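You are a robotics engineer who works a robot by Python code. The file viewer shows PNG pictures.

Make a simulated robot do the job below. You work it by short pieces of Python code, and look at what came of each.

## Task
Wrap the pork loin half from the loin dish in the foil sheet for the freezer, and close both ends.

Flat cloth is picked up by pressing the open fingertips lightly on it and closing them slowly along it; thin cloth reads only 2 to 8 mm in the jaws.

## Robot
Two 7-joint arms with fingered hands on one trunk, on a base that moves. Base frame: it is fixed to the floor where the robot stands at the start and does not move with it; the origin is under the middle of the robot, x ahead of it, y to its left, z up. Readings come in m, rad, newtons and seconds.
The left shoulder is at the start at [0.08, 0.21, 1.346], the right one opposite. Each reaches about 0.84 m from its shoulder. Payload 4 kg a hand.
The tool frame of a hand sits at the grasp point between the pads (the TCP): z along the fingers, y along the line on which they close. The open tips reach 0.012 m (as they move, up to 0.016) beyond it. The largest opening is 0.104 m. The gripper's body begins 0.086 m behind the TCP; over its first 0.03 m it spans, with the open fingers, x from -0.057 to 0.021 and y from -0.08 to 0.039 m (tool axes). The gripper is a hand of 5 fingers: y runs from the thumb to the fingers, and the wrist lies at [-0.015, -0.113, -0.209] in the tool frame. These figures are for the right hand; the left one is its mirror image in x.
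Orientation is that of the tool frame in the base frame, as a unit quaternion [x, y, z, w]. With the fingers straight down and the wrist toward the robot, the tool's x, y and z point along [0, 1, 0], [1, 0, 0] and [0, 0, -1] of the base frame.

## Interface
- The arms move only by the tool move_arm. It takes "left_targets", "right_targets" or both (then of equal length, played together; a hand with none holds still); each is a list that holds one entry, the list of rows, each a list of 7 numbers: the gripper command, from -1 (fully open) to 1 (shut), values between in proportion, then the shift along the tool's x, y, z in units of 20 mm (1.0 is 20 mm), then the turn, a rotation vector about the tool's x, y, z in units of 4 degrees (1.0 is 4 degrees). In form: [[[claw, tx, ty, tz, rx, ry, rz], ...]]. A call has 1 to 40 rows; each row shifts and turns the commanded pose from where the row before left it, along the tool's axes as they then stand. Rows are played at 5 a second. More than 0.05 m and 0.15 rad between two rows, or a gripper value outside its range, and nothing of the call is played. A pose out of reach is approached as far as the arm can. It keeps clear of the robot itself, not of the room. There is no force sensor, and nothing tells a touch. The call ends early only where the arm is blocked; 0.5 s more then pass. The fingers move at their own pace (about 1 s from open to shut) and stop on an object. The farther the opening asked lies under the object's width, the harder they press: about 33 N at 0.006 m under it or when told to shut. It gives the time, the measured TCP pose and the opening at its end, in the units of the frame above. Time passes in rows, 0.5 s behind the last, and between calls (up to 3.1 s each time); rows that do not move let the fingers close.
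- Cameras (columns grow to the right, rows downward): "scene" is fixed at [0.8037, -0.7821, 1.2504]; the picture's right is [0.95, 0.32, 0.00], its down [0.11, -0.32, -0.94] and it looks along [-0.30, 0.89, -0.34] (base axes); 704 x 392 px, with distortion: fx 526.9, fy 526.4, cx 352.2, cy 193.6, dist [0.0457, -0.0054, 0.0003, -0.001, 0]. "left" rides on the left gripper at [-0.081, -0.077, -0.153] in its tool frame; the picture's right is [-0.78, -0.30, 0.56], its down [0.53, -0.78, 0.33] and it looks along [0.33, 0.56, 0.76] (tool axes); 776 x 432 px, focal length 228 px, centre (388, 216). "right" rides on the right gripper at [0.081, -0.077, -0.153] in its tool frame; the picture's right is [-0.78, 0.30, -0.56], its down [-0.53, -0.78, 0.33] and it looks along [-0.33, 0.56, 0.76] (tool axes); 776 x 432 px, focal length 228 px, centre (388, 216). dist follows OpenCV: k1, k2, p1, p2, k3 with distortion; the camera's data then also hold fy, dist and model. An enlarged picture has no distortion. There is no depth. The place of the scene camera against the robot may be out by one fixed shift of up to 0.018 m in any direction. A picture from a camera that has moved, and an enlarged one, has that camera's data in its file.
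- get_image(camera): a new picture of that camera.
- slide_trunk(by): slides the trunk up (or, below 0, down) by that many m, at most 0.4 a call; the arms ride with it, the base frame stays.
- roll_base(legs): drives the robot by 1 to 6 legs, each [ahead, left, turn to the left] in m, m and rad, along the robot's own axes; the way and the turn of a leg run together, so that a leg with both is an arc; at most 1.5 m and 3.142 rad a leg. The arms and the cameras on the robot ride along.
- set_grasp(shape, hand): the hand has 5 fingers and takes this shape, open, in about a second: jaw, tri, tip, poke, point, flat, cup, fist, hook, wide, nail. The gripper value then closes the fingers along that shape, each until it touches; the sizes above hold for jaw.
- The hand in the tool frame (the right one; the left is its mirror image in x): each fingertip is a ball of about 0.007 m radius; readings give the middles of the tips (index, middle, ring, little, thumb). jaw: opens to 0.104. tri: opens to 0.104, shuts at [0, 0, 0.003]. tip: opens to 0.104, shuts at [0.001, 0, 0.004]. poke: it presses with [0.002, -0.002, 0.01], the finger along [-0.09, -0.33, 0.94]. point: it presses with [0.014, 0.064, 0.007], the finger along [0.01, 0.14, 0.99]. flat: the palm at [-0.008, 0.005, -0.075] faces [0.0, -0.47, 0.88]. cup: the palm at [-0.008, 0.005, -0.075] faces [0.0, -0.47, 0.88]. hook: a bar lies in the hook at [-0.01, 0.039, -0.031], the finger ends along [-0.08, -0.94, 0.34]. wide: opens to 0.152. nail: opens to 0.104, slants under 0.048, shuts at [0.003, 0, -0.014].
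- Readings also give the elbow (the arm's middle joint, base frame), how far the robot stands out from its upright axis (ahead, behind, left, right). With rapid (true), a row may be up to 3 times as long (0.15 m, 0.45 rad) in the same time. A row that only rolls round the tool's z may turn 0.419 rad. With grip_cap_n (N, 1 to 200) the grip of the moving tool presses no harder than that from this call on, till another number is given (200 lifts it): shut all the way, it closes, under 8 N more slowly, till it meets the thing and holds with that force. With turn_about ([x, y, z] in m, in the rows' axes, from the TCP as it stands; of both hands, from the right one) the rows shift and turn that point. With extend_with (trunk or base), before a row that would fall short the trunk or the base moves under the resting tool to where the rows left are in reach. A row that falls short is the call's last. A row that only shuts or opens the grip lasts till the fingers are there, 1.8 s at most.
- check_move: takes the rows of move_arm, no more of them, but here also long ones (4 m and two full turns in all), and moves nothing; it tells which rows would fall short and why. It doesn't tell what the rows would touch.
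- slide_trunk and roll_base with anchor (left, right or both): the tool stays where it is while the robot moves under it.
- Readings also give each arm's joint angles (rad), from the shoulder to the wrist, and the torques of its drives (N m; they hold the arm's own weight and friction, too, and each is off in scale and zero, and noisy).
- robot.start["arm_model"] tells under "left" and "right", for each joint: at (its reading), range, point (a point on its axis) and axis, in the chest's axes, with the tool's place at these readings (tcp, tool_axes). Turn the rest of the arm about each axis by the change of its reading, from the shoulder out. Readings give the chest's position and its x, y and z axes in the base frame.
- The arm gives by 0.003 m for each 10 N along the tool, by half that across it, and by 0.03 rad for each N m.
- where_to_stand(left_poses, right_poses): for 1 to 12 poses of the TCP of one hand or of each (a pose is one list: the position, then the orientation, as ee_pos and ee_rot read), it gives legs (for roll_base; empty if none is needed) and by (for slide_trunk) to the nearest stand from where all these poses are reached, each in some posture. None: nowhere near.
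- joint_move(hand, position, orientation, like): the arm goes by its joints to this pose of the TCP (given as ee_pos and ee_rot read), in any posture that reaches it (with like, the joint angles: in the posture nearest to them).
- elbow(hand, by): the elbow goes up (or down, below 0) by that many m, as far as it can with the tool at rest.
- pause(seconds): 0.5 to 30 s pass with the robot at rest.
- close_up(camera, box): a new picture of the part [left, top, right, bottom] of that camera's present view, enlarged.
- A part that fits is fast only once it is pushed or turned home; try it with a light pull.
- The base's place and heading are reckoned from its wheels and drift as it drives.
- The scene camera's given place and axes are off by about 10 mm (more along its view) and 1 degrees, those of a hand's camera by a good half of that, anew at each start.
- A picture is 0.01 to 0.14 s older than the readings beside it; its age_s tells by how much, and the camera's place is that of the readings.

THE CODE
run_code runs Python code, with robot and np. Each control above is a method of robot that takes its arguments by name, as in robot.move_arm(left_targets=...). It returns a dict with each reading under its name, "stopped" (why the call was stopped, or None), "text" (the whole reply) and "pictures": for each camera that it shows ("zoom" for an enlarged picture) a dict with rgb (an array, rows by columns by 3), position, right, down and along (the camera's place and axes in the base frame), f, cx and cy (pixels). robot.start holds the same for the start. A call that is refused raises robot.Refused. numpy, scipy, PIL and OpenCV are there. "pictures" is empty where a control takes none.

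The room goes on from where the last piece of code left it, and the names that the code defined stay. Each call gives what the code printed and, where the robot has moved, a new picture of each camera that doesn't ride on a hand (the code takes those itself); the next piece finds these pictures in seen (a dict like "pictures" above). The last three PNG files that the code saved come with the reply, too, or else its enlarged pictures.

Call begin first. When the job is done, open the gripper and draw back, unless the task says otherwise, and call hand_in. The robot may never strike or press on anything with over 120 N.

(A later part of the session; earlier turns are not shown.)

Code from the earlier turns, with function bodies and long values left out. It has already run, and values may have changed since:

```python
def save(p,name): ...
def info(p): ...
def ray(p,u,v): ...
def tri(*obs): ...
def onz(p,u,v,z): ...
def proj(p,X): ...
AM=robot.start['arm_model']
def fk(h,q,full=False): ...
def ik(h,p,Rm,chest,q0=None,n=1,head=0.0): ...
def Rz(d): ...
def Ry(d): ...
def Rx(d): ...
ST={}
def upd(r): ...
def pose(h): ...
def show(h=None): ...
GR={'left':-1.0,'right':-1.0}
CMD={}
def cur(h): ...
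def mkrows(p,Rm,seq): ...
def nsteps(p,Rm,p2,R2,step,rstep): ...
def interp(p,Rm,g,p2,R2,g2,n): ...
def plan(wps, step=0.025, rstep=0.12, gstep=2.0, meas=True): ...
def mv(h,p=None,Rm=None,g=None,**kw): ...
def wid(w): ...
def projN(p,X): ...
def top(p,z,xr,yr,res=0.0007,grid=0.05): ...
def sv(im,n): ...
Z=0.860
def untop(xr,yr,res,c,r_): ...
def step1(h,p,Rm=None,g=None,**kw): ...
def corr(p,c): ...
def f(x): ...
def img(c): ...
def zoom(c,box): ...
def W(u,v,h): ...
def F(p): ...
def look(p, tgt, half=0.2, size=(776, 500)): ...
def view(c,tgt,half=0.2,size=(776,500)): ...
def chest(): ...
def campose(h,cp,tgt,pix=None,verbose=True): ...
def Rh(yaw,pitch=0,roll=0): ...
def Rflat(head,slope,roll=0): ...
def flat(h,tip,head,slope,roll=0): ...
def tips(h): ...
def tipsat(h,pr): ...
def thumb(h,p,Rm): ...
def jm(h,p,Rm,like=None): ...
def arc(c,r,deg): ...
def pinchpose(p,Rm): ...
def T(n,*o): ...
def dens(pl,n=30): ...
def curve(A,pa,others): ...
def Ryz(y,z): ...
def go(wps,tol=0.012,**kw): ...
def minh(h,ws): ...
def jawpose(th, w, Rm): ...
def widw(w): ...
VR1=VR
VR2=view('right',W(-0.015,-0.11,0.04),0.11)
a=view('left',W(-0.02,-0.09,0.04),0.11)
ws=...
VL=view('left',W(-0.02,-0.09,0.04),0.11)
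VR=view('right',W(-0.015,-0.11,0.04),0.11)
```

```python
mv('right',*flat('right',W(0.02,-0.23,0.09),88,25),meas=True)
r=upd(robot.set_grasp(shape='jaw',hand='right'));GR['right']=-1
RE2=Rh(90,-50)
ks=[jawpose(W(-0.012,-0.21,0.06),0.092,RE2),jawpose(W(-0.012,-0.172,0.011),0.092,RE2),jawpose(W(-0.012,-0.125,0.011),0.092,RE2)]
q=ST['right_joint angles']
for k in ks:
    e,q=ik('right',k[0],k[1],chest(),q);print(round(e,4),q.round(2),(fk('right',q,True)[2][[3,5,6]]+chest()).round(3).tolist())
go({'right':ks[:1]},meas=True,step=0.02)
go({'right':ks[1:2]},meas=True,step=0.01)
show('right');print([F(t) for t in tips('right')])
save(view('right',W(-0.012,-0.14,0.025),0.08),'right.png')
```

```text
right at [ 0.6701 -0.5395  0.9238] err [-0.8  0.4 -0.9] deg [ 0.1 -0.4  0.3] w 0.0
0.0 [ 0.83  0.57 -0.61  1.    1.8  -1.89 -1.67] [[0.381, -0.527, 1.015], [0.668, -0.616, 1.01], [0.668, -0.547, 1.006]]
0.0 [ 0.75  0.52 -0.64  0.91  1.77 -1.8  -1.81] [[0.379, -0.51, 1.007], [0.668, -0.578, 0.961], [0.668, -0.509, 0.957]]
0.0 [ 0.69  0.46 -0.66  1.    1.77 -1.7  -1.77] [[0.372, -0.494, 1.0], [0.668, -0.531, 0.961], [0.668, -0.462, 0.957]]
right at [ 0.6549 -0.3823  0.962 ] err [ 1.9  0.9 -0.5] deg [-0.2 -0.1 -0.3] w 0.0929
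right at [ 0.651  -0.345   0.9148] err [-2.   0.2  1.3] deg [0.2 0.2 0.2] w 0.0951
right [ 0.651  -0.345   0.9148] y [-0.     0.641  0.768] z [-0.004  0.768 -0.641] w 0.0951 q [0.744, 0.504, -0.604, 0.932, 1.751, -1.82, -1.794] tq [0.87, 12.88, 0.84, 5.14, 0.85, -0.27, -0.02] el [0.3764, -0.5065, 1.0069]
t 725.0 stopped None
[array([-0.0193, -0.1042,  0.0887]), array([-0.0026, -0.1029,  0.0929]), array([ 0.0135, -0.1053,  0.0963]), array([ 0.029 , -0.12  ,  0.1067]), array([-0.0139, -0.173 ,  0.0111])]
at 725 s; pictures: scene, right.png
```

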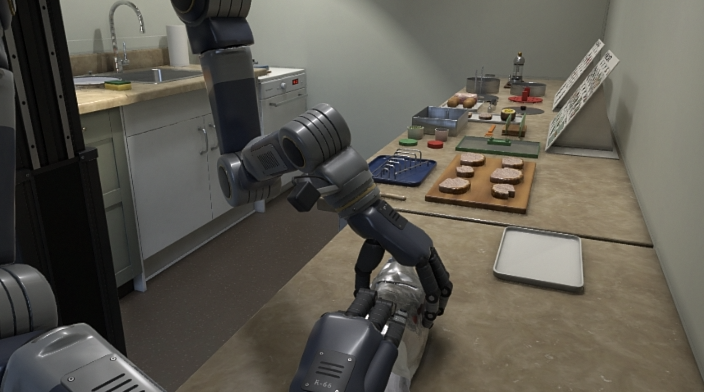

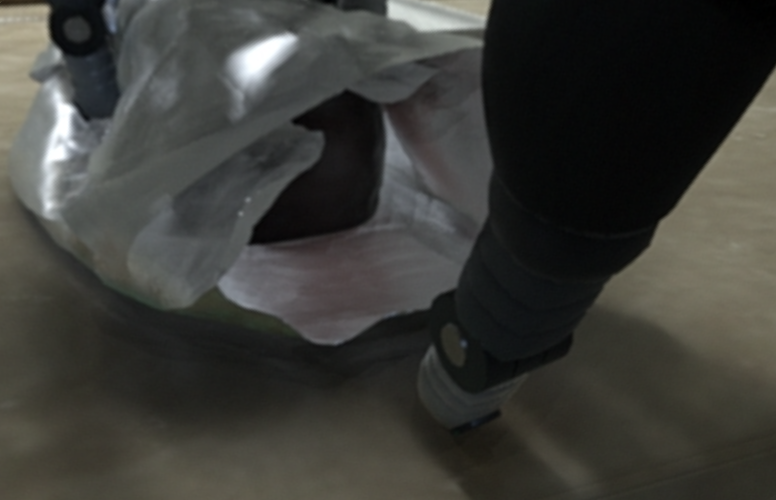

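```python
RE2=Rh(90,-60)
go({'right':[jawpose(W(-0.010,-0.172,0.013),0.085,RE2)]},meas=True,step=0.01,rstep=0.06)
th=np.array(ST['right_fingertips'])[4];print(th)
mv('right',W(-0.010,-0.168,0.0085)-RE2@th,RE2,meas=True,step=0.004)
print([F(t) for t in tips('right')],ST['right_joint torques'])
mv('right',W(-0.010,-0.126,0.0085)-RE2@th,RE2,step=0.005)
show('right');print([F(t) for t in tips('right')])
save(view('right',W(-0.012,-0.12,0.03),0.08),'right.png');save(view('left',W(-0.02,-0.10,0.04),0.11),'left.png')
```

```text
right at [ 0.657  -0.3557  0.9177] err [ 2.  -0.9  0.3] deg [ 0.2 -0.2 -0.3] w 0.0866
[ 0.0001 -0.0465  0.0043]
right at [ 0.6549 -0.354   0.9118] err [-0.2 -0.5  0.9] deg [-0.3  0.2  0.3] w 0.0847
[array([-0.0163, -0.1202,  0.0929]), array([ 0.0008, -0.1206,  0.0925]), array([ 0.0177, -0.1227,  0.0959]), array([ 0.033 , -0.1376,  0.1027]), array([-0.0094, -0.1698,  0.0082])] [0.18, 12.46, -0.18, 4.01, 0.23, -0.33, -0.12]
right at [ 0.6564 -0.3133  0.9132] err [ 1.3 -1.8  2.3] deg [-0.7  0.1  0.1] w 0.0834
right [ 0.6564 -0.3133  0.9132] y [0.001 0.51  0.86 ] z [-0.002  0.86  -0.51 ] w 0.0834 q [0.621, 0.494, -0.545, 0.794, 1.868, -1.82, -1.887] tq [-1.46, 9.29, -0.54, 2.75, -0.01, 0.29, -0.3] el [0.3868, -0.4946, 1.0026]
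t 729.2 stopped None
[array([-0.0148, -0.0792,  0.0941]), array([ 0.0023, -0.0796,  0.0937]), array([ 0.0192, -0.0818,  0.0972]), array([ 0.0344, -0.0967,  0.1042]), array([-0.0084, -0.1315,  0.009 ])]
at 729 s; pictures: scene, right.png, left.png
```

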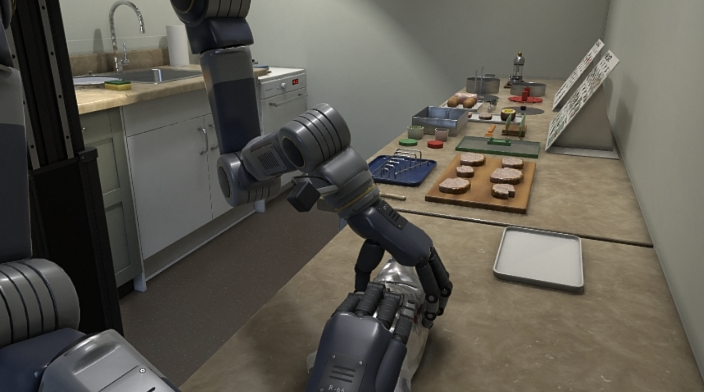

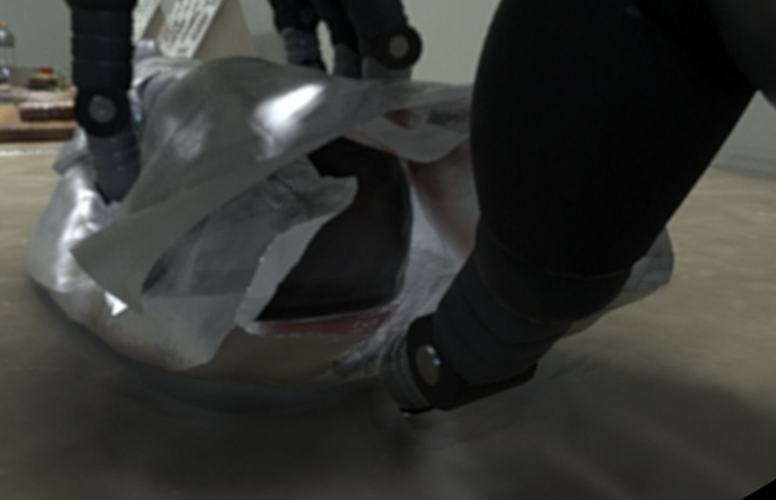

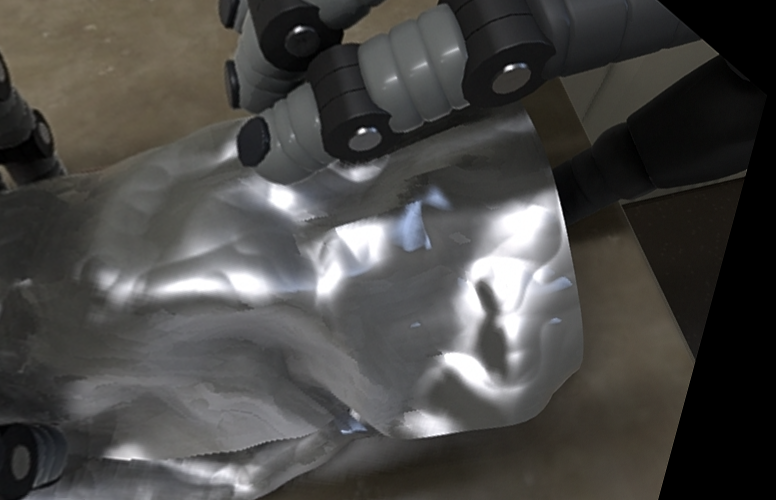

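```python
import inspect
show('left');show('right')
print(F(pose('right')[0]) if True else 0)
```

```text
left [ 0.662  -0.2042  0.8958] y [ 1.    -0.003 -0.001] z [-0.001  0.001 -1.   ] w 0.065 q [-0.361, 0.257, -0.353, 1.695, -0.328, -1.436, 0.686] tq [0.09, 11.01, -0.01, 4.25, -0.63, 0.41, 0.02] el [0.3445, -0.0021, 0.9785]
t 729.2 stopped None
right [ 0.6564 -0.3133  0.9132] y [0.001 0.51  0.86 ] z [-0.002  0.86  -0.51 ] w 0.0834 q [0.621, 0.494, -0.545, 0.794, 1.868, -1.82, -1.887] tq [-1.46, 9.29, -0.54, 2.75, -0.01, 0.29, -0.3] el [0.3868, -0.4946, 1.0026]
t 729.2 stopped None
[-0.0086 -0.1083  0.0532]
at 729 s; pictures: none, as the robot has not moved
```

```python
a=view('right',W(-0.01,-0.13,0.02),0.45);save(a,'a.png')
b=view('scene',W(0,-0.09,0.03),0.13);save(b,'b.png')
c=view('left',W(0,-0.12,0.02),0.45);save(c,'c.png')
print([F(t) for t in tips('right')])
```

```text
[array([-0.0148, -0.0792,  0.0941]), array([ 0.0023, -0.0796,  0.0937]), array([ 0.0192, -0.0818,  0.0972]), array([ 0.0344, -0.0967,  0.1042]), array([-0.0084, -0.1315,  0.009 ])]
at 729 s; pictures: a.png, b.png, c.png
```

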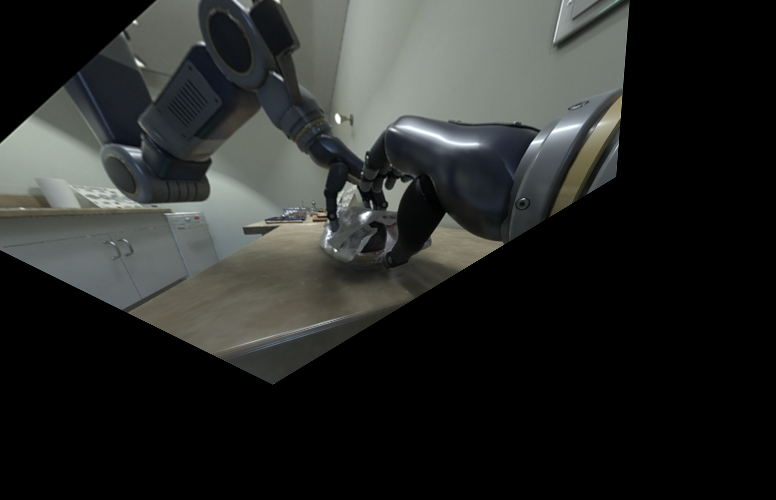

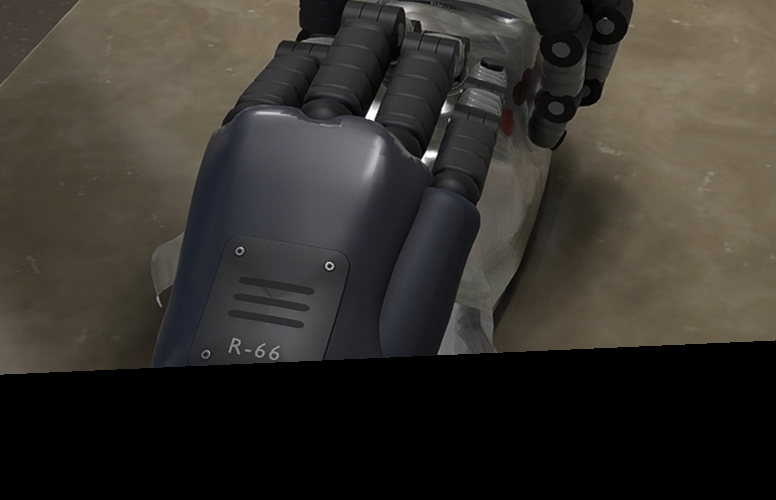

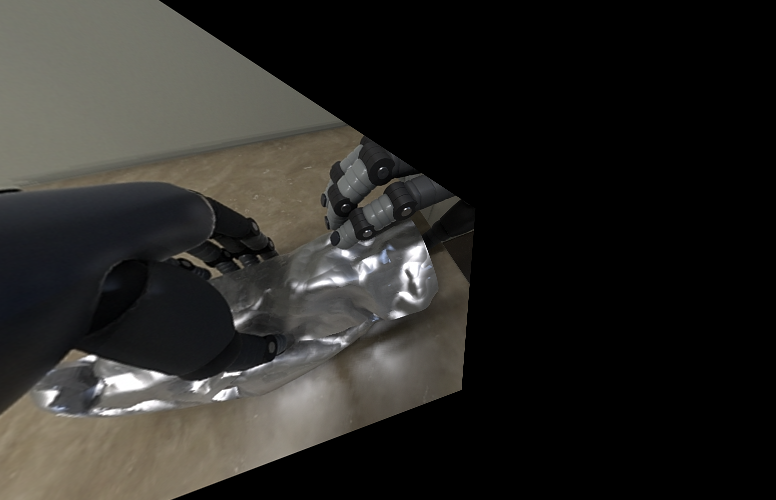

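```python
a=view('right',W(-0.01,-0.13,0.03),0.11);save(a,'a.png')
c=view('left',W(-0.01,-0.13,0.03),0.11);save(c,'c.png')
```

```text
at 729 s; pictures: a.png, c.png
```

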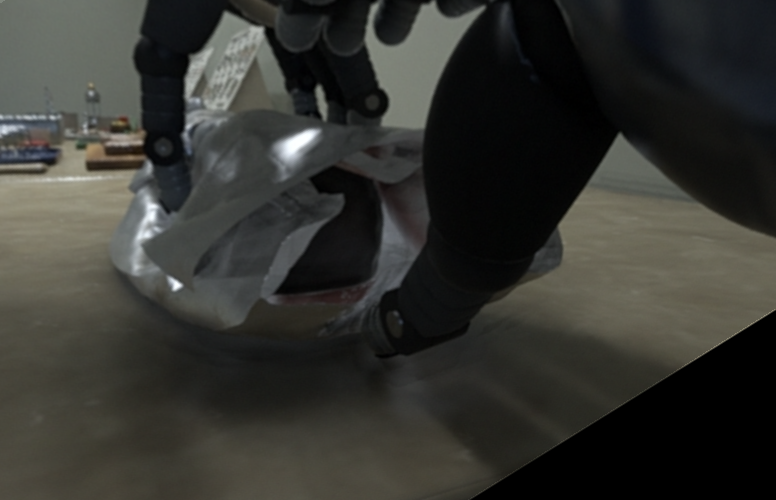

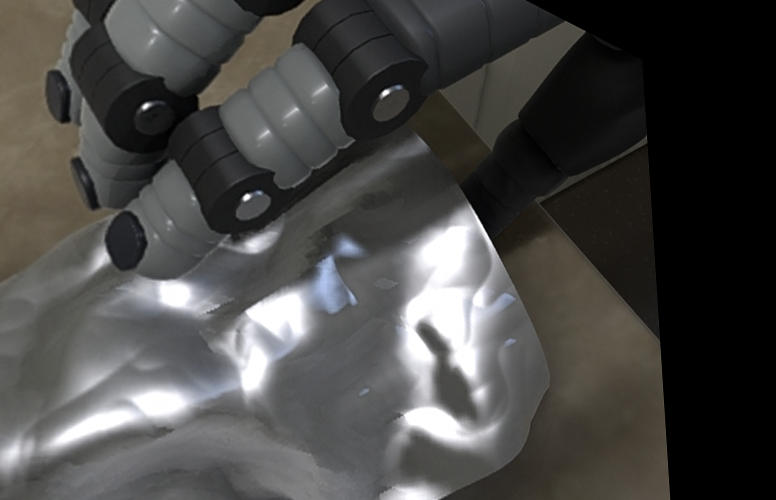

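```python
r=go({'right':[jawpose(W(-0.01,-0.123,0.018),0.06,RE2)]},step=0.01,gstep=0.13,grip_cap_n=15)
show('right');print([F(t) for t in tips('right')])
a=view('right',W(-0.01,-0.13,0.03),0.11);save(a,'a.png')
c=view('left',W(-0.01,-0.13,0.03),0.11);save(c,'c.png')
```

```text
right at [ 0.6531 -0.3122  0.912 ] err [-1.9 -0.1  0.5] deg [-0.2  0.2  0.1] w 0.0587
right [ 0.6531 -0.3122  0.912 ] y [0.002 0.502 0.865] z [-0.003  0.865 -0.502] w 0.0587 q [0.618, 0.489, -0.545, 0.787, 1.871, -1.82, -1.897] tq [0.22, 13.56, 0.63, 4.85, 0.84, -0.52, -0.05] el [0.3837, -0.49, 1.0022]
t 731.2 stopped None
[array([-0.0176, -0.0851,  0.0819]), array([-0.0004, -0.085 ,  0.0821]), array([ 0.0153, -0.0891,  0.0847]), array([ 0.0304, -0.0985,  0.088 ]), array([-0.0116, -0.1229,  0.0184])]
at 731 s; pictures: scene, a.png, c.png
```

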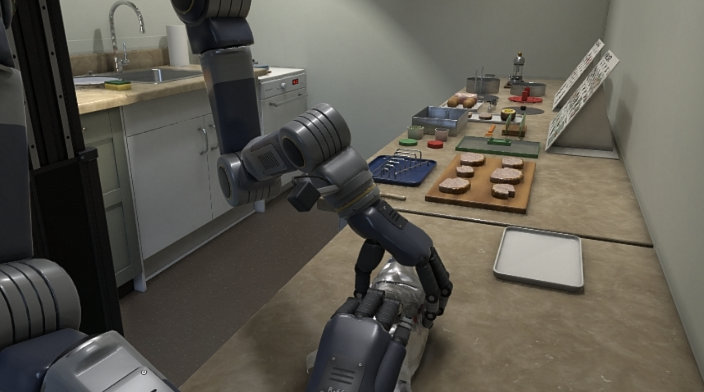

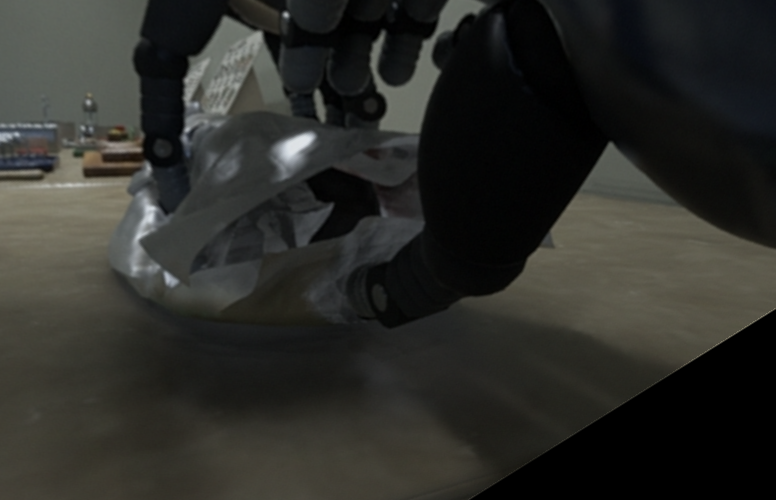

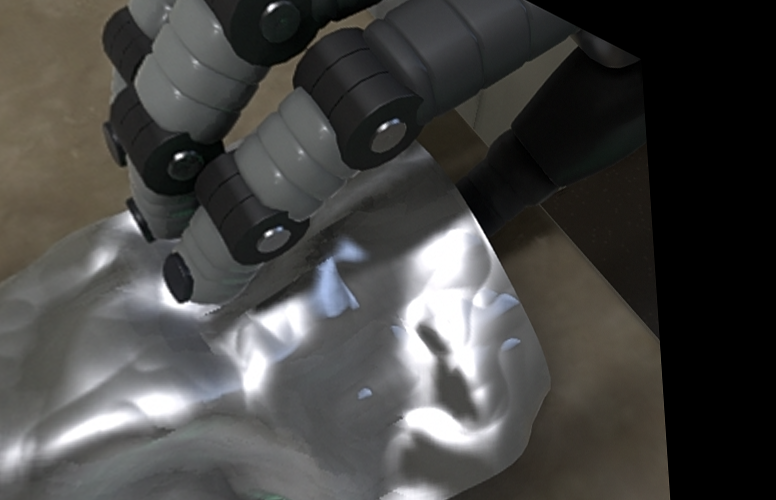

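```python
r=go({'right':[jawpose(W(-0.01,-0.114,0.027),0.03,RE2)]},step=0.01,gstep=0.13,grip_cap_n=15)
a=view('right',W(-0.01,-0.12,0.03),0.11);save(a,'a.png')
r=go({'right':[jawpose(W(-0.01,-0.105,0.036),0.0,RE2)]},step=0.01,gstep=0.13,grip_cap_n=15)
upd(robot.pause(seconds=0.7))
show('right');print([F(t) for t in tips('right')])
a=view('right',W(-0.01,-0.12,0.03),0.11);save(a,'b.png')
c=view('left',W(-0.01,-0.12,0.03),0.11);save(c,'c.png')
```

```text
right at [ 0.6544 -0.3112  0.907 ] err [-0.6 -0.6 -0.6] deg [-0.2  0.2  0.1] w 0.0224
right at [ 0.6543 -0.3091  0.9043] err [-0.7 -0.   0.7] deg [ 0.   0.1 -0.1] w 0.0093
right [ 0.6543 -0.3091  0.9042] y [0.003 0.502 0.865] z [-0.005  0.865 -0.502] w 0.0049 q [0.621, 0.499, -0.588, 0.757, 1.897, -1.806, -1.925] tq [0.22, 13.46, 0.67, 4.82, 0.84, -0.54, -0.04] el [0.386, -0.4907, 1.0027]
t 737.2 stopped None
[array([-0.0175, -0.0959,  0.051 ]), array([-0.0003, -0.0973,  0.0508]), array([ 0.0173, -0.1004,  0.0484]), array([ 0.0315, -0.1104,  0.0572]), array([-0.0112, -0.1041,  0.0449])]
at 737 s; pictures: scene, a.png, b.png, c.png
```

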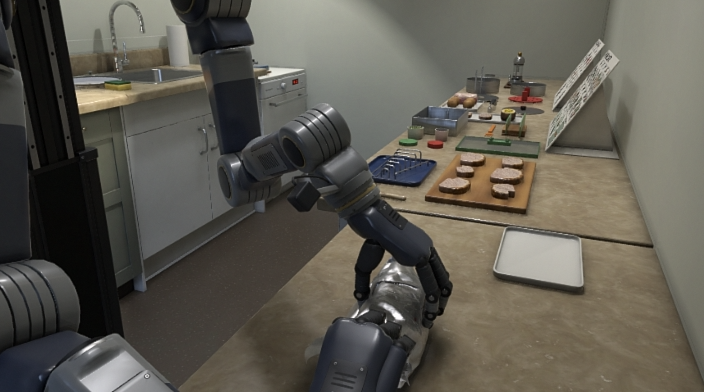

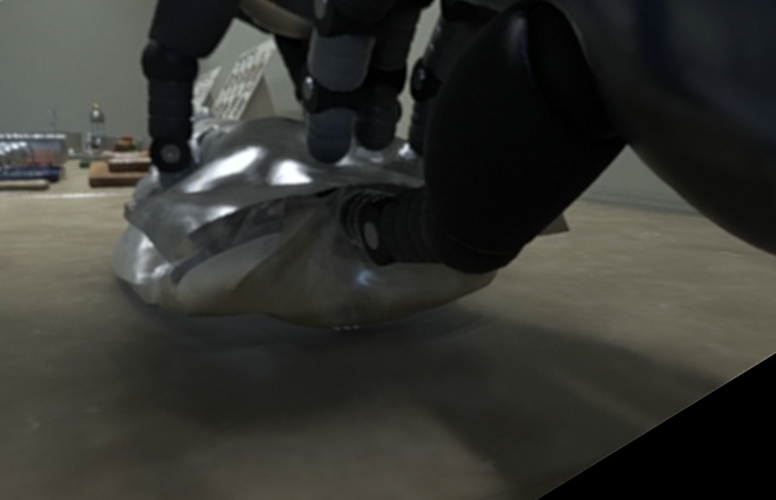

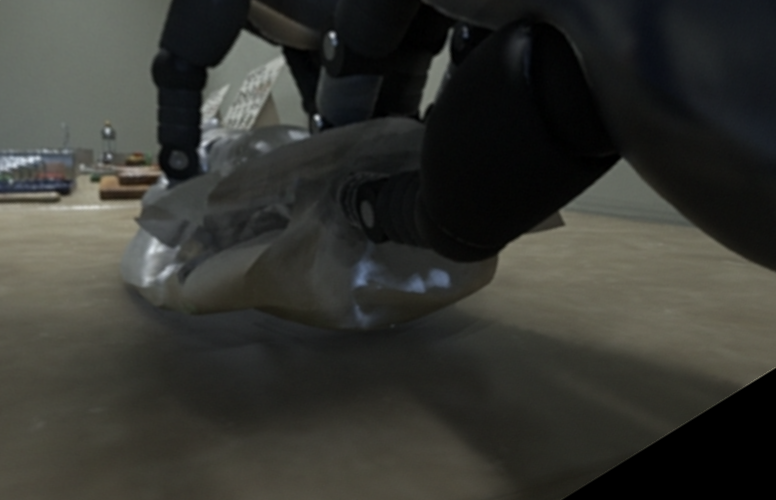

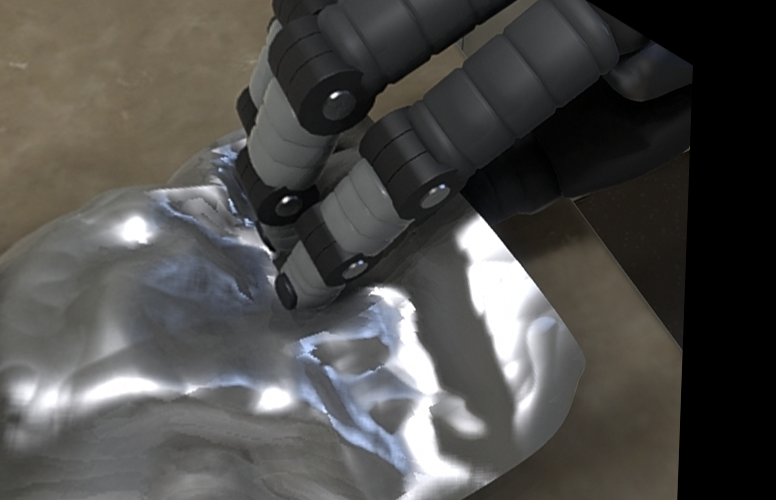

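```python
p,Rm=CMD['right'][0],CMD['right'][1]
go({'right':[(p,RE2,wid(0.035))]},gstep=0.13)
go({'right':[(p-0.06*RE2[:,2],RE2,wid(0.035))]},step=0.01)
show('right');print([F(t) for t in tips('right')])
a=view('right',W(-0.01,-0.12,0.03),0.11);save(a,'b.png')
c=view('left',W(-0.01,-0.12,0.03),0.11);save(c,'c.png')
b=view('scene',W(0,-0.07,0.03),0.13);save(b,'a.png')
```

```text
right at [ 0.6543 -0.3091  0.9042] err [-0.7 -0.   0.6] deg [-0.2  0.3  0.2] w 0.0336
right at [ 0.6547 -0.3604  0.9326] err [-0.3  0.7 -1. ] deg [-0.2  0.3  0.2] w 0.0341
right [ 0.6547 -0.3604  0.9326] y [0.003 0.502 0.865] z [-0.005  0.865 -0.502] w 0.0341 q [0.716, 0.55, -0.553, 0.785, 1.885, -1.915, -1.84] tq [0.41, 14.95, 0.91, 4.42, 0.86, -0.5, -0.04] el [0.3856, -0.5109, 1.0114]
t 741.2 stopped None
[array([-0.0159, -0.1398,  0.0912]), array([ 0.0004, -0.1395,  0.0915]), array([ 0.0179, -0.1423,  0.0939]), array([ 0.0323, -0.1518,  0.1018]), array([-0.0103, -0.1656,  0.0496])]
at 741 s; pictures: scene, b.png, c.png, a.png
```

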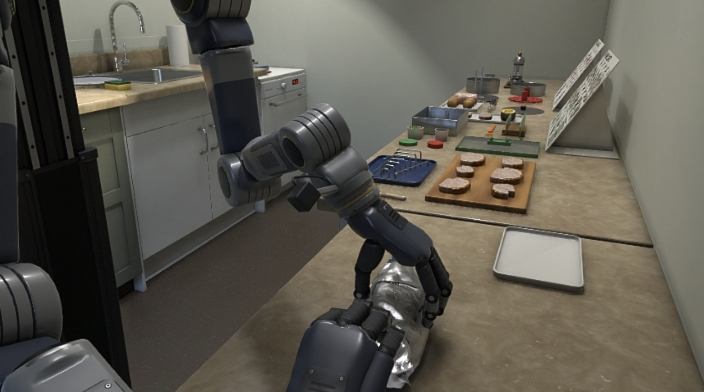

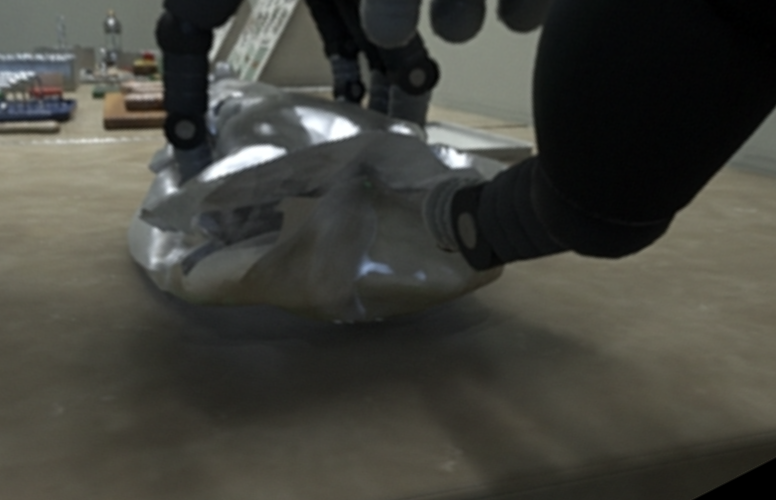

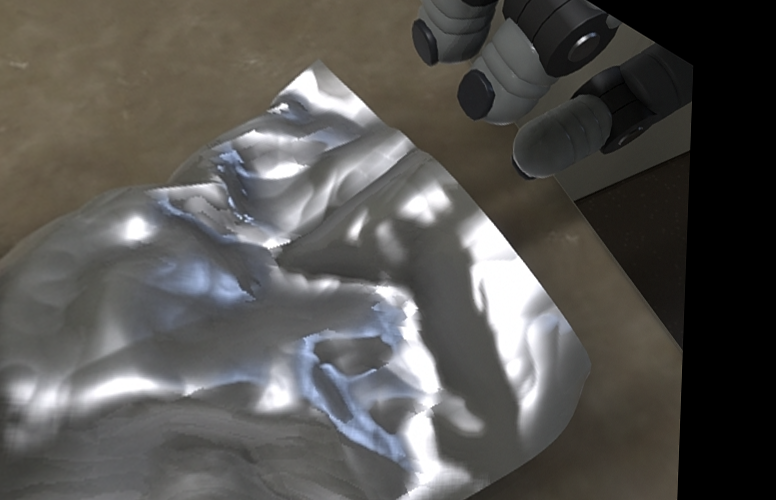

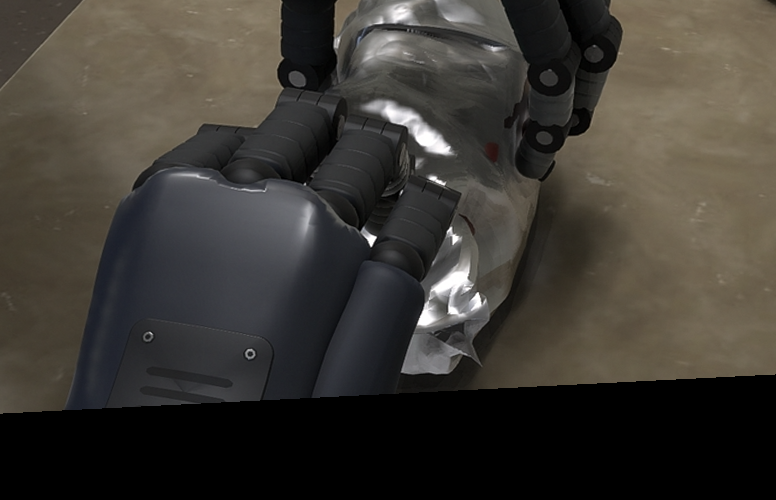

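```python
go({'right':[(np.array([0.70,-0.43,0.95]),RE2,wid(0.035))]},step=0.02)
show('right')
a=view('right',W(-0.01,-0.11,0.035),0.10);save(a,'b.png')
b=view('scene',W(0,-0.06,0.03),0.13);save(b,'a.png')
```

```text
right at [ 0.7005 -0.429   0.9499] err [ 0.5  1.  -0.1] deg [-0.1  0.2  0.3] w 0.0341
right [ 0.7005 -0.429   0.9499] y [0.001 0.501 0.865] z [-0.006  0.865 -0.501] w 0.0341 q [0.661, 0.92, -0.899, 0.26, 2.25, -2.016, -2.042] tq [0.79, 19.14, 1.06, 3.09, 0.68, -0.69, -0.04] el [0.4616, -0.5627, 1.085]
t 742.6 stopped None
at 743 s; pictures: scene, b.png, a.png
```

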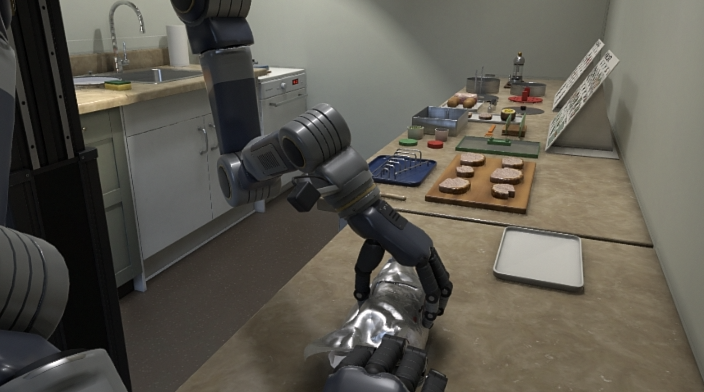

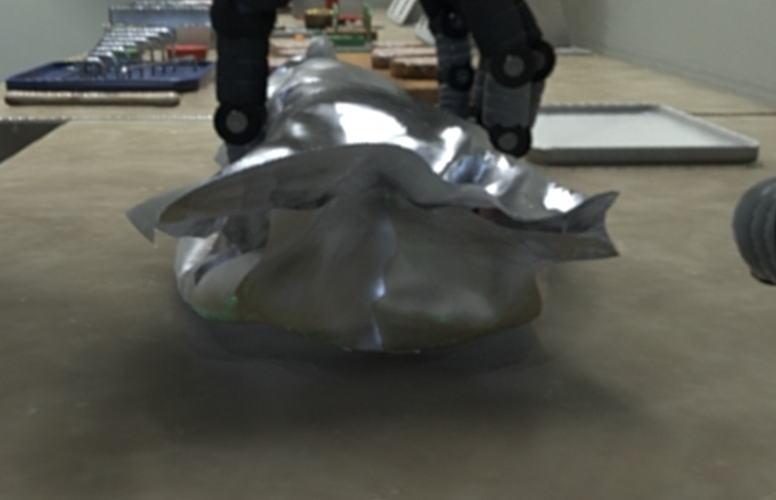

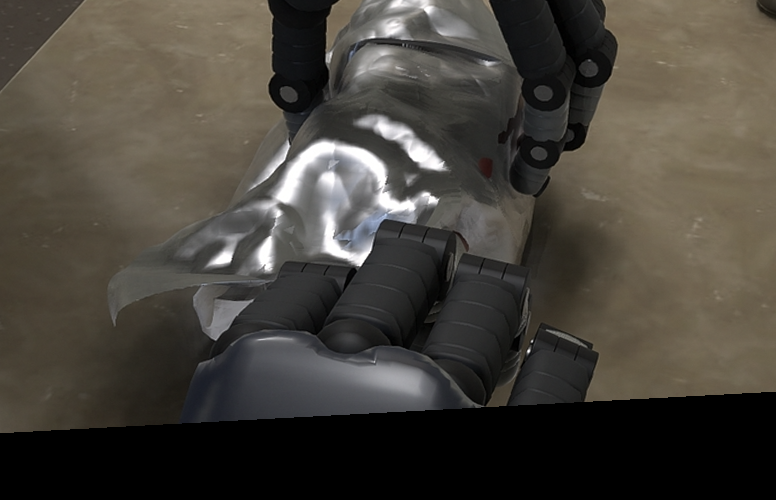

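```python
T('far tip',(a,617,195),(c,318,62))
T('ridge',(a,385,145),(c,420,150))
T('near',(a,130,212),(c,590,365))
T('near2',(a,160,220),(c,590,365))
T('near3',(a,130,212),(b,110,290))
print(a['position'])
```

```text
far tip [ 0.0446 -0.1263  0.0512] [0.0002, 0.0002]
ridge [-0.0104 -0.1295  0.0666] [0.0029, 0.0029]
near [-0.0689 -0.1401  0.0527] [0.0022, 0.0022]
near2 [-0.0656 -0.1408  0.0506] [0.0009, 0.0009]
near3 [-0.0718 -0.1287  0.0499] [0.0008, 0.0008]
[ 0.6231 -0.5976  0.9634]
at 743 s; pictures: none, as the robot has not moved
```

```python
go({'right':[jawpose(W(0.016,-0.175,0.026),0.055,RE2),jawpose(W(0.016,-0.122,0.021),0.055,RE2)]},step=0.012,gstep=0.13)
show('right');print([F(t) for t in tips('right')])
a=view('right',W(0.0,-0.12,0.035),0.10);save(a,'a.png')
go({'right':[jawpose(W(0.016,-0.114,0.028),0.028,RE2),jawpose(W(0.016,-0.107,0.035),0.0,RE2)]},step=0.01,gstep=0.13,grip_cap_n=15)
upd(robot.pause(seconds=0.7))
show('right');print([F(t) for t in tips('right')])
a=view('right',W(0.0,-0.12,0.035),0.10);save(a,'b.png')
c=view('left',W(-0.01,-0.12,0.03),0.11);save(c,'c.png')
```

```text
right at [ 0.6808 -0.3128  0.9117] err [-0.2 -0.5 -0.7] deg [-0.3  0.2  0.3] w 0.054
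right [ 0.6808 -0.3128  0.9117] y [0.001 0.504 0.864] z [-0.006  0.864 -0.504] w 0.054 q [0.665, 0.653, -0.927, 0.649, 2.196, -1.721, -1.983] tq [0.57, 14.58, 1.46, 4.67, 0.83, -0.63, -0.03] el [0.4134, -0.5283, 1.0283]
t 745.4 stopped None
[array([ 0.0098, -0.087 ,  0.0793]), array([ 0.0269, -0.087 ,  0.0788]), array([ 0.0442, -0.0899,  0.0826]), array([ 0.0578, -0.0992,  0.0899]), array([ 0.0155, -0.1233,  0.0191])]
right at [ 0.6811 -0.3096  0.9018] err [ 0.1  1.5 -0.8] deg [0.  0.2 0.1] w 0.0002
right [ 0.6811 -0.3098  0.9017] y [0.001 0.504 0.864] z [-0.006  0.864 -0.504] w 0.0002 q [0.632, 0.661, -0.916, 0.588, 2.199, -1.733, -2.025] tq [0.39, 15.61, 1.35, 4.22, 0.82, -0.57, -0.08] el [0.4206, -0.525, 1.029]
t 748.5 stopped None
[array([ 0.0136, -0.0996,  0.0434]), array([ 0.0271, -0.101 ,  0.0407]), array([ 0.0442, -0.1047,  0.0417]), array([ 0.0587, -0.1142,  0.0489]), array([ 0.0169, -0.1064,  0.0326])]
at 748 s; pictures: scene, a.png, b.png, c.png
```

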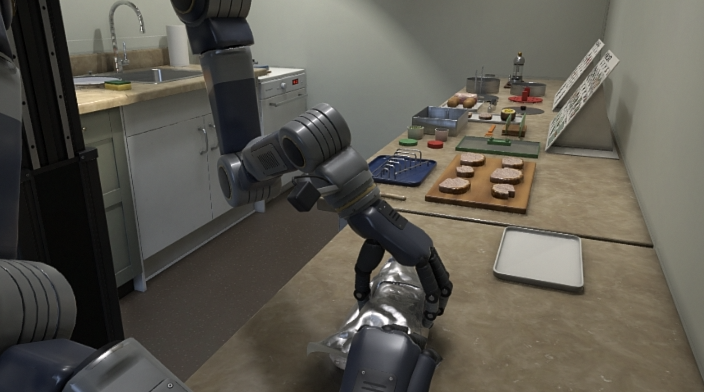

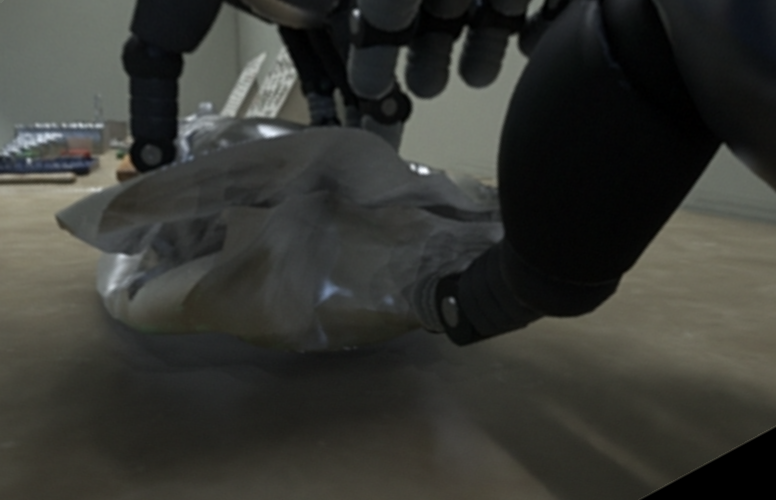

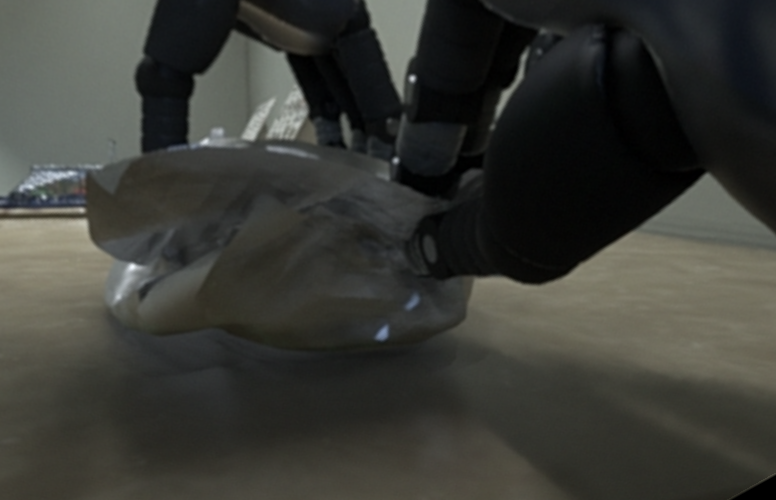

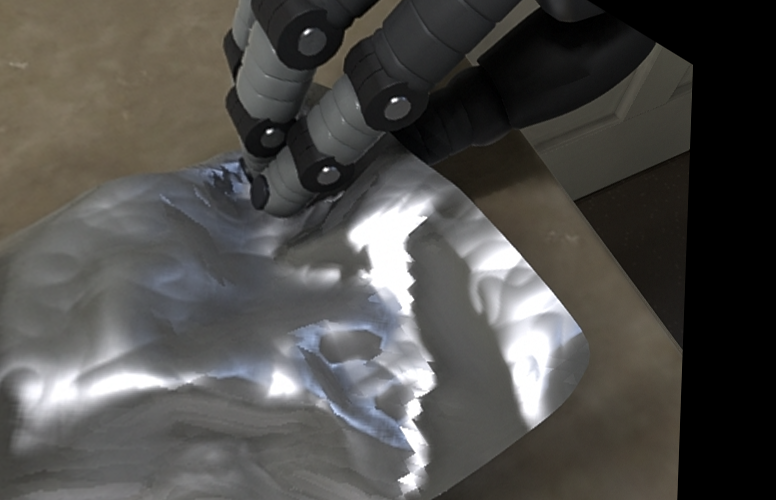

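```python
p=CMD['right'][0]
go({'right':[(p,RE2,wid(0.035))]},gstep=0.13)
go({'right':[(p-0.06*RE2[:,2],RE2,wid(0.035))]},step=0.01)
go({'right':[(np.array([0.70,-0.43,0.95]),RE2,wid(0.035))]},step=0.02)
show('right')
a=view('right',W(-0.01,-0.11,0.035),0.10);save(a,'a.png')
b=view('scene',W(0,-0.06,0.03),0.13);save(b,'b.png')
c=view('left',W(-0.01,-0.12,0.03),0.11);save(c,'c.png')
```

```text
right at [ 0.6812 -0.3098  0.9017] err [ 0.2  1.3 -0.9] deg [-0.3  0.2  0.3] w 0.0348
right at [ 0.6806 -0.3619  0.9329] err [-0.4  1.2  0.3] deg [-0.3  0.2  0.3] w 0.0351
right at [ 0.6995 -0.4316  0.9505] err [-0.5 -1.6  0.5] deg [-0.2  0.2  0.1] w 0.0351
right [ 0.6995 -0.4316  0.9505] y [0.002 0.502 0.865] z [-0.003  0.865 -0.502] w 0.0351 q [0.658, 0.916, -0.867, 0.257, 2.22, -2.019, -2.04] tq [0.68, 18.89, 0.55, 3.73, 0.71, -0.61, 0.0] el [0.4606, -0.5615, 1.0825]
t 754.2 stopped None
at 754 s; pictures: scene, a.png, b.png, c.png
```

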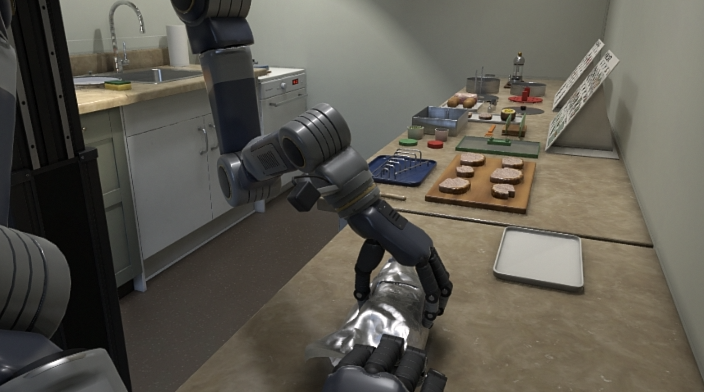

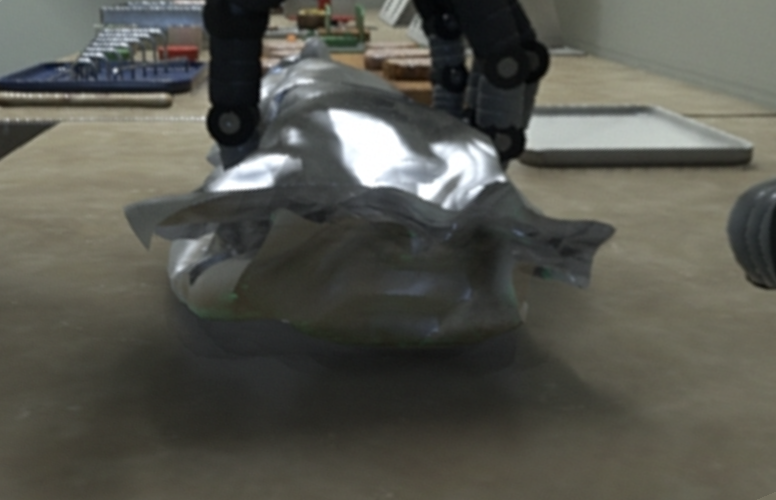

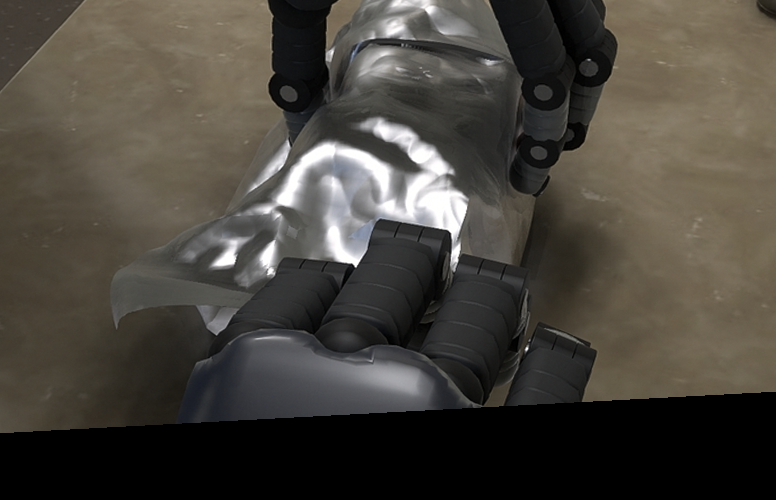

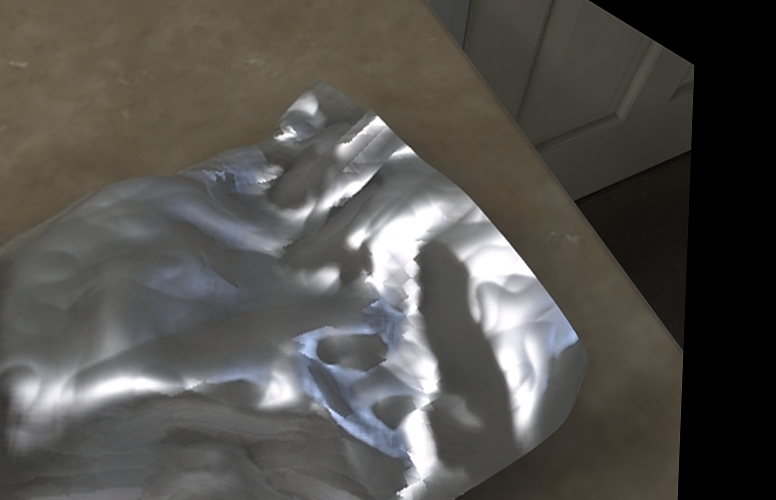

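```python
go({'right':[(np.array([0.67,-0.42,1.02]),RE2,wid(0.035))]},step=0.02)
upd(robot.set_grasp(shape='wide',hand='right'));GR['right']=-1
RS=Rh(0,0,45)
for like in ([0.3,-0.3,-0.3,1.5,0.9,-1.6,0.3],[0.3,0.3,-0.3,1.5,0.9,-1.6,-0.3],[-0.3,0.3,0.3,1.5,0.9,-1.6,-0.3]):
    e,q=ik('right',W(-0.016,-0.17,0.11),RS,chest(),np.array(like),head=np.arctan2(ST['chest axes'][0][1],ST['chest axes'][0][0]));print(e,q.round(2))
print(AM['right']['range'] if 'range' in AM['right'] else AM['right'].keys())
show('right');show('left')
```

```text
right at [ 0.6694 -0.4197  1.0206] err [-0.6  0.3  0.6] deg [-0.3  0.2  0.1] w 0.0351
2.190181023882278e-06 [ 0.54  0.09 -0.08  1.87  0.89 -1.52 -0.02]
3.7976816719135447e-06 [ 0.53  0.09 -0.07  1.87  0.89 -1.52 -0.02]
3.647023767202199e-06 [-0.06  0.1   0.55  1.87  0.85 -1.56 -0.06]
[[-1.8675, 1.8675], [-1.15192, 2.16421], [-2.56563, 2.56563], [0.03491, 2.56563], [-2.86234, 2.86234], [-2.00713, 2.00713], [-3.00197, 3.00197]]
right [ 0.6695 -0.4196  1.0202] y [0.002 0.501 0.865] z [-0.003  0.865 -0.501] w 0.1475 q [0.946, 0.778, -0.923, 0.871, 2.253, -1.873, -1.676] tq [0.33, 16.74, 1.94, 4.08, 0.92, -0.14, -0.08] el [0.3956, -0.5815, 1.0504]
t 756.2 stopped None
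left [ 0.6622 -0.2043  0.8959] y [ 1.    -0.003 -0.003] z [-0.003  0.003 -1.   ] w 0.0649 q [-0.361, 0.257, -0.353, 1.696, -0.328, -1.44, 0.686] tq [-0.08, 10.3, 0.14, 3.96, -0.68, 0.5, 0.02] el [0.3445, -0.0021, 0.9785]
t 756.2 stopped None
at 756 s; pictures: scene
```

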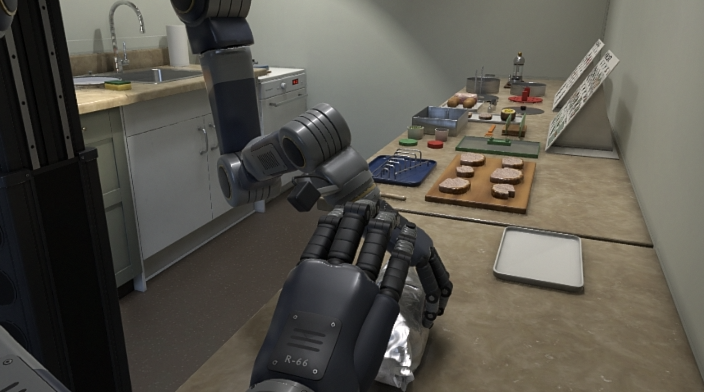

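```python
CMD.pop('right',None)
go({'right':[(W(-0.016,-0.20,0.14),RS,-1)]},step=0.02,check=True)
show('right');show('left')
```

```text
every row is in reach
right fingertips at the last pose, as now bent (base frame): [[0.731, -0.41, 1.014], [0.731, -0.421, 1.001], [0.73, -0.434, 0.991], [0.721, -0.46, 0.991], [0.567, -0.414, 1.008]]
right [ 0.6695 -0.4196  1.0202] y [0.002 0.501 0.865] z [-0.003  0.865 -0.501] w 0.1475 q [0.946, 0.778, -0.923, 0.871, 2.253, -1.873, -1.676] tq [0.33, 16.74, 1.94, 4.08, 0.92, -0.14, -0.08] el [0.3956, -0.5815, 1.0504]
t 756.2 stopped None
left [ 0.6622 -0.2043  0.8959] y [ 1.    -0.003 -0.003] z [-0.003  0.003 -1.   ] w 0.0649 q [-0.361, 0.257, -0.353, 1.696, -0.328, -1.44, 0.686] tq [-0.08, 10.3, 0.14, 3.96, -0.68, 0.5, 0.02] el [0.3445, -0.0021, 0.9785]
t 756.2 stopped None
at 756 s; pictures: scene
```

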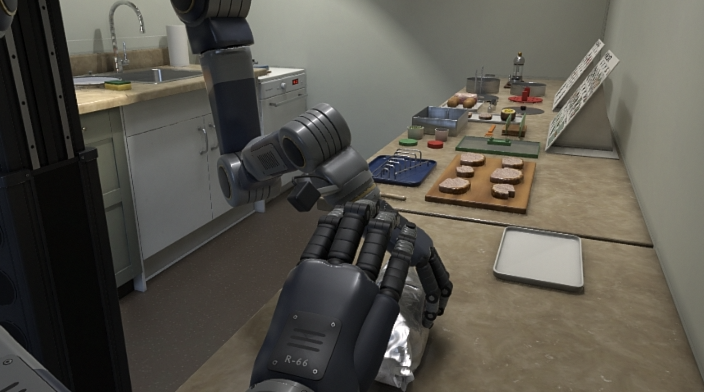

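```python
go({'right':[(W(-0.016,-0.20,0.14),RS,-1)]},step=0.02)
show('right')
go({'right':[(W(-0.016,-0.14,0.075),RS,-1)]},step=0.015)
show('right');print([F(t) for t in tips('right')])
a=view('right',W(-0.01,-0.11,0.035),0.14);save(a,'a.png')
c=view('left',W(-0.01,-0.12,0.03),0.14);save(c,'c.png')
```

```text
right at [ 0.6487 -0.405   1.0007] err [-0.3  0.   0.7] deg [-0.2  0.  -0.3] w 0.1516
right [ 0.6487 -0.405   1.0007] y [ 1.    -0.004 -0.   ] z [ 0.003  0.705 -0.709] w 0.1516 q [1.616, 0.503, -1.344, 1.892, 1.225, -1.271, 0.225] tq [-0.49, 6.62, 1.78, 4.77, 0.45, 1.04, -0.13] el [0.2623, -0.546, 1.0099]
t 759.6 stopped None
right at [ 0.6495 -0.3441  0.9361] err [0.5 0.9 1.1] deg [-0.2 -0.  -0.2] w 0.1516
right [ 0.6495 -0.3441  0.9361] y [ 1.    -0.003  0.   ] z [ 0.002  0.705 -0.71 ] w 0.1516 q [1.822, 0.307, -1.698, 1.845, 1.026, -1.119, 0.136] tq [0.1, 1.17, 0.71, 6.03, 0.54, 0.98, -0.16] el [0.2439, -0.4964, 0.9917]
t 761.3 stopped None
[array([ 0.0664, -0.1445,  0.0906]), array([ 0.0673, -0.1556,  0.0777]), array([ 0.068 , -0.1707,  0.069 ]), array([ 0.0626, -0.1988,  0.0706]), array([-0.0996, -0.1492,  0.0865])]
at 761 s; pictures: scene, a.png, c.png
```

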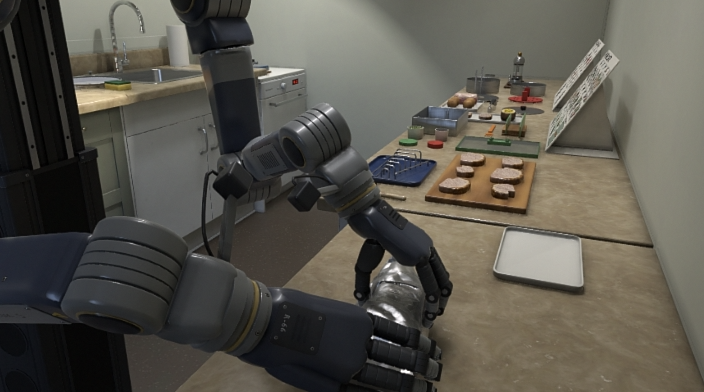

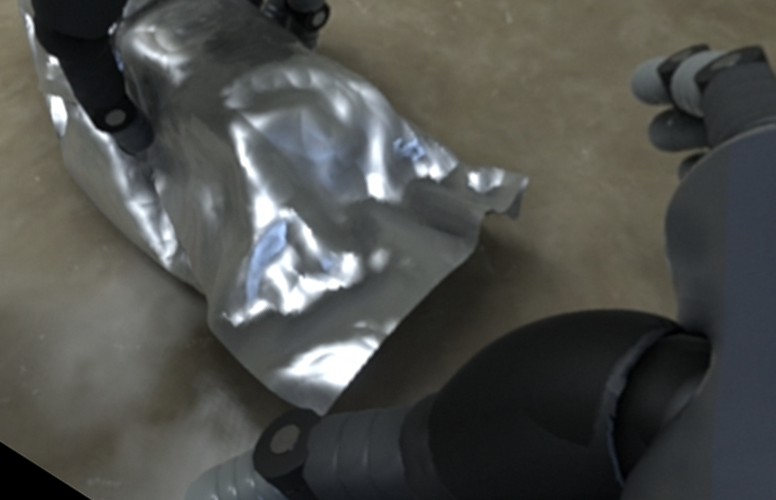

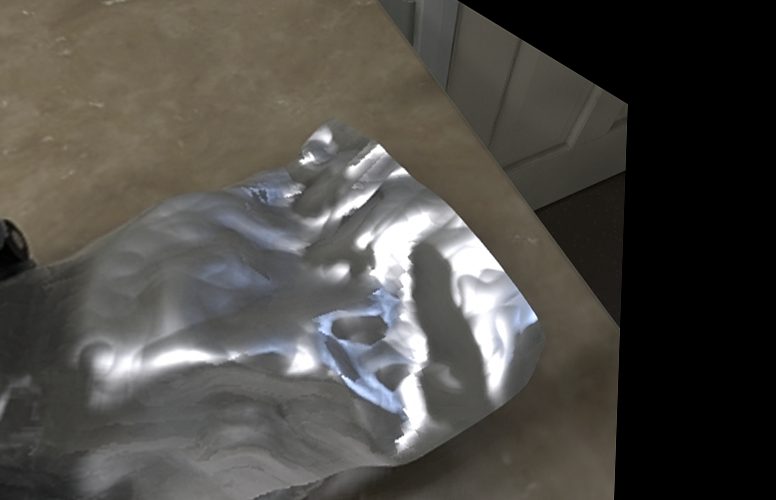

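```python
wp=[(W(-0.016,-0.098,0.034),RS,-1),(W(-0.012,-0.100,0.033),RS,widw(0.06)),(W(-0.008,-0.102,0.034),RS,1)]
go({'right':wp},step=0.01,gstep=0.1,check=True)
for like in ([1.82,0.3,-1.7,1.85,1.0,-1.1,0.14],[0.5,0.2,-0.2,1.8,0.9,-1.5,0]):
    e,q=ik('right',wp[0][0],RS,chest(),np.array(like),head=np.arctan2(ST['chest axes'][0][1],ST['chest axes'][0][0]));print(e,q.round(2))
```

```text
every row is in reach
right fingertips at the last pose, as now bent (base frame): [[0.739, -0.314, 0.908], [0.74, -0.325, 0.896], [0.741, -0.339, 0.887], [0.735, -0.368, 0.889], [0.573, -0.319, 0.904]]
7.472911160035573e-06 [ 1.85  0.34 -1.94  1.76  0.99 -0.88  0.17]
3.675596504513646e-06 [ 0.47 -0.08 -0.24  1.76  0.82 -1.17 -0.09]
at 761 s; pictures: scene
```

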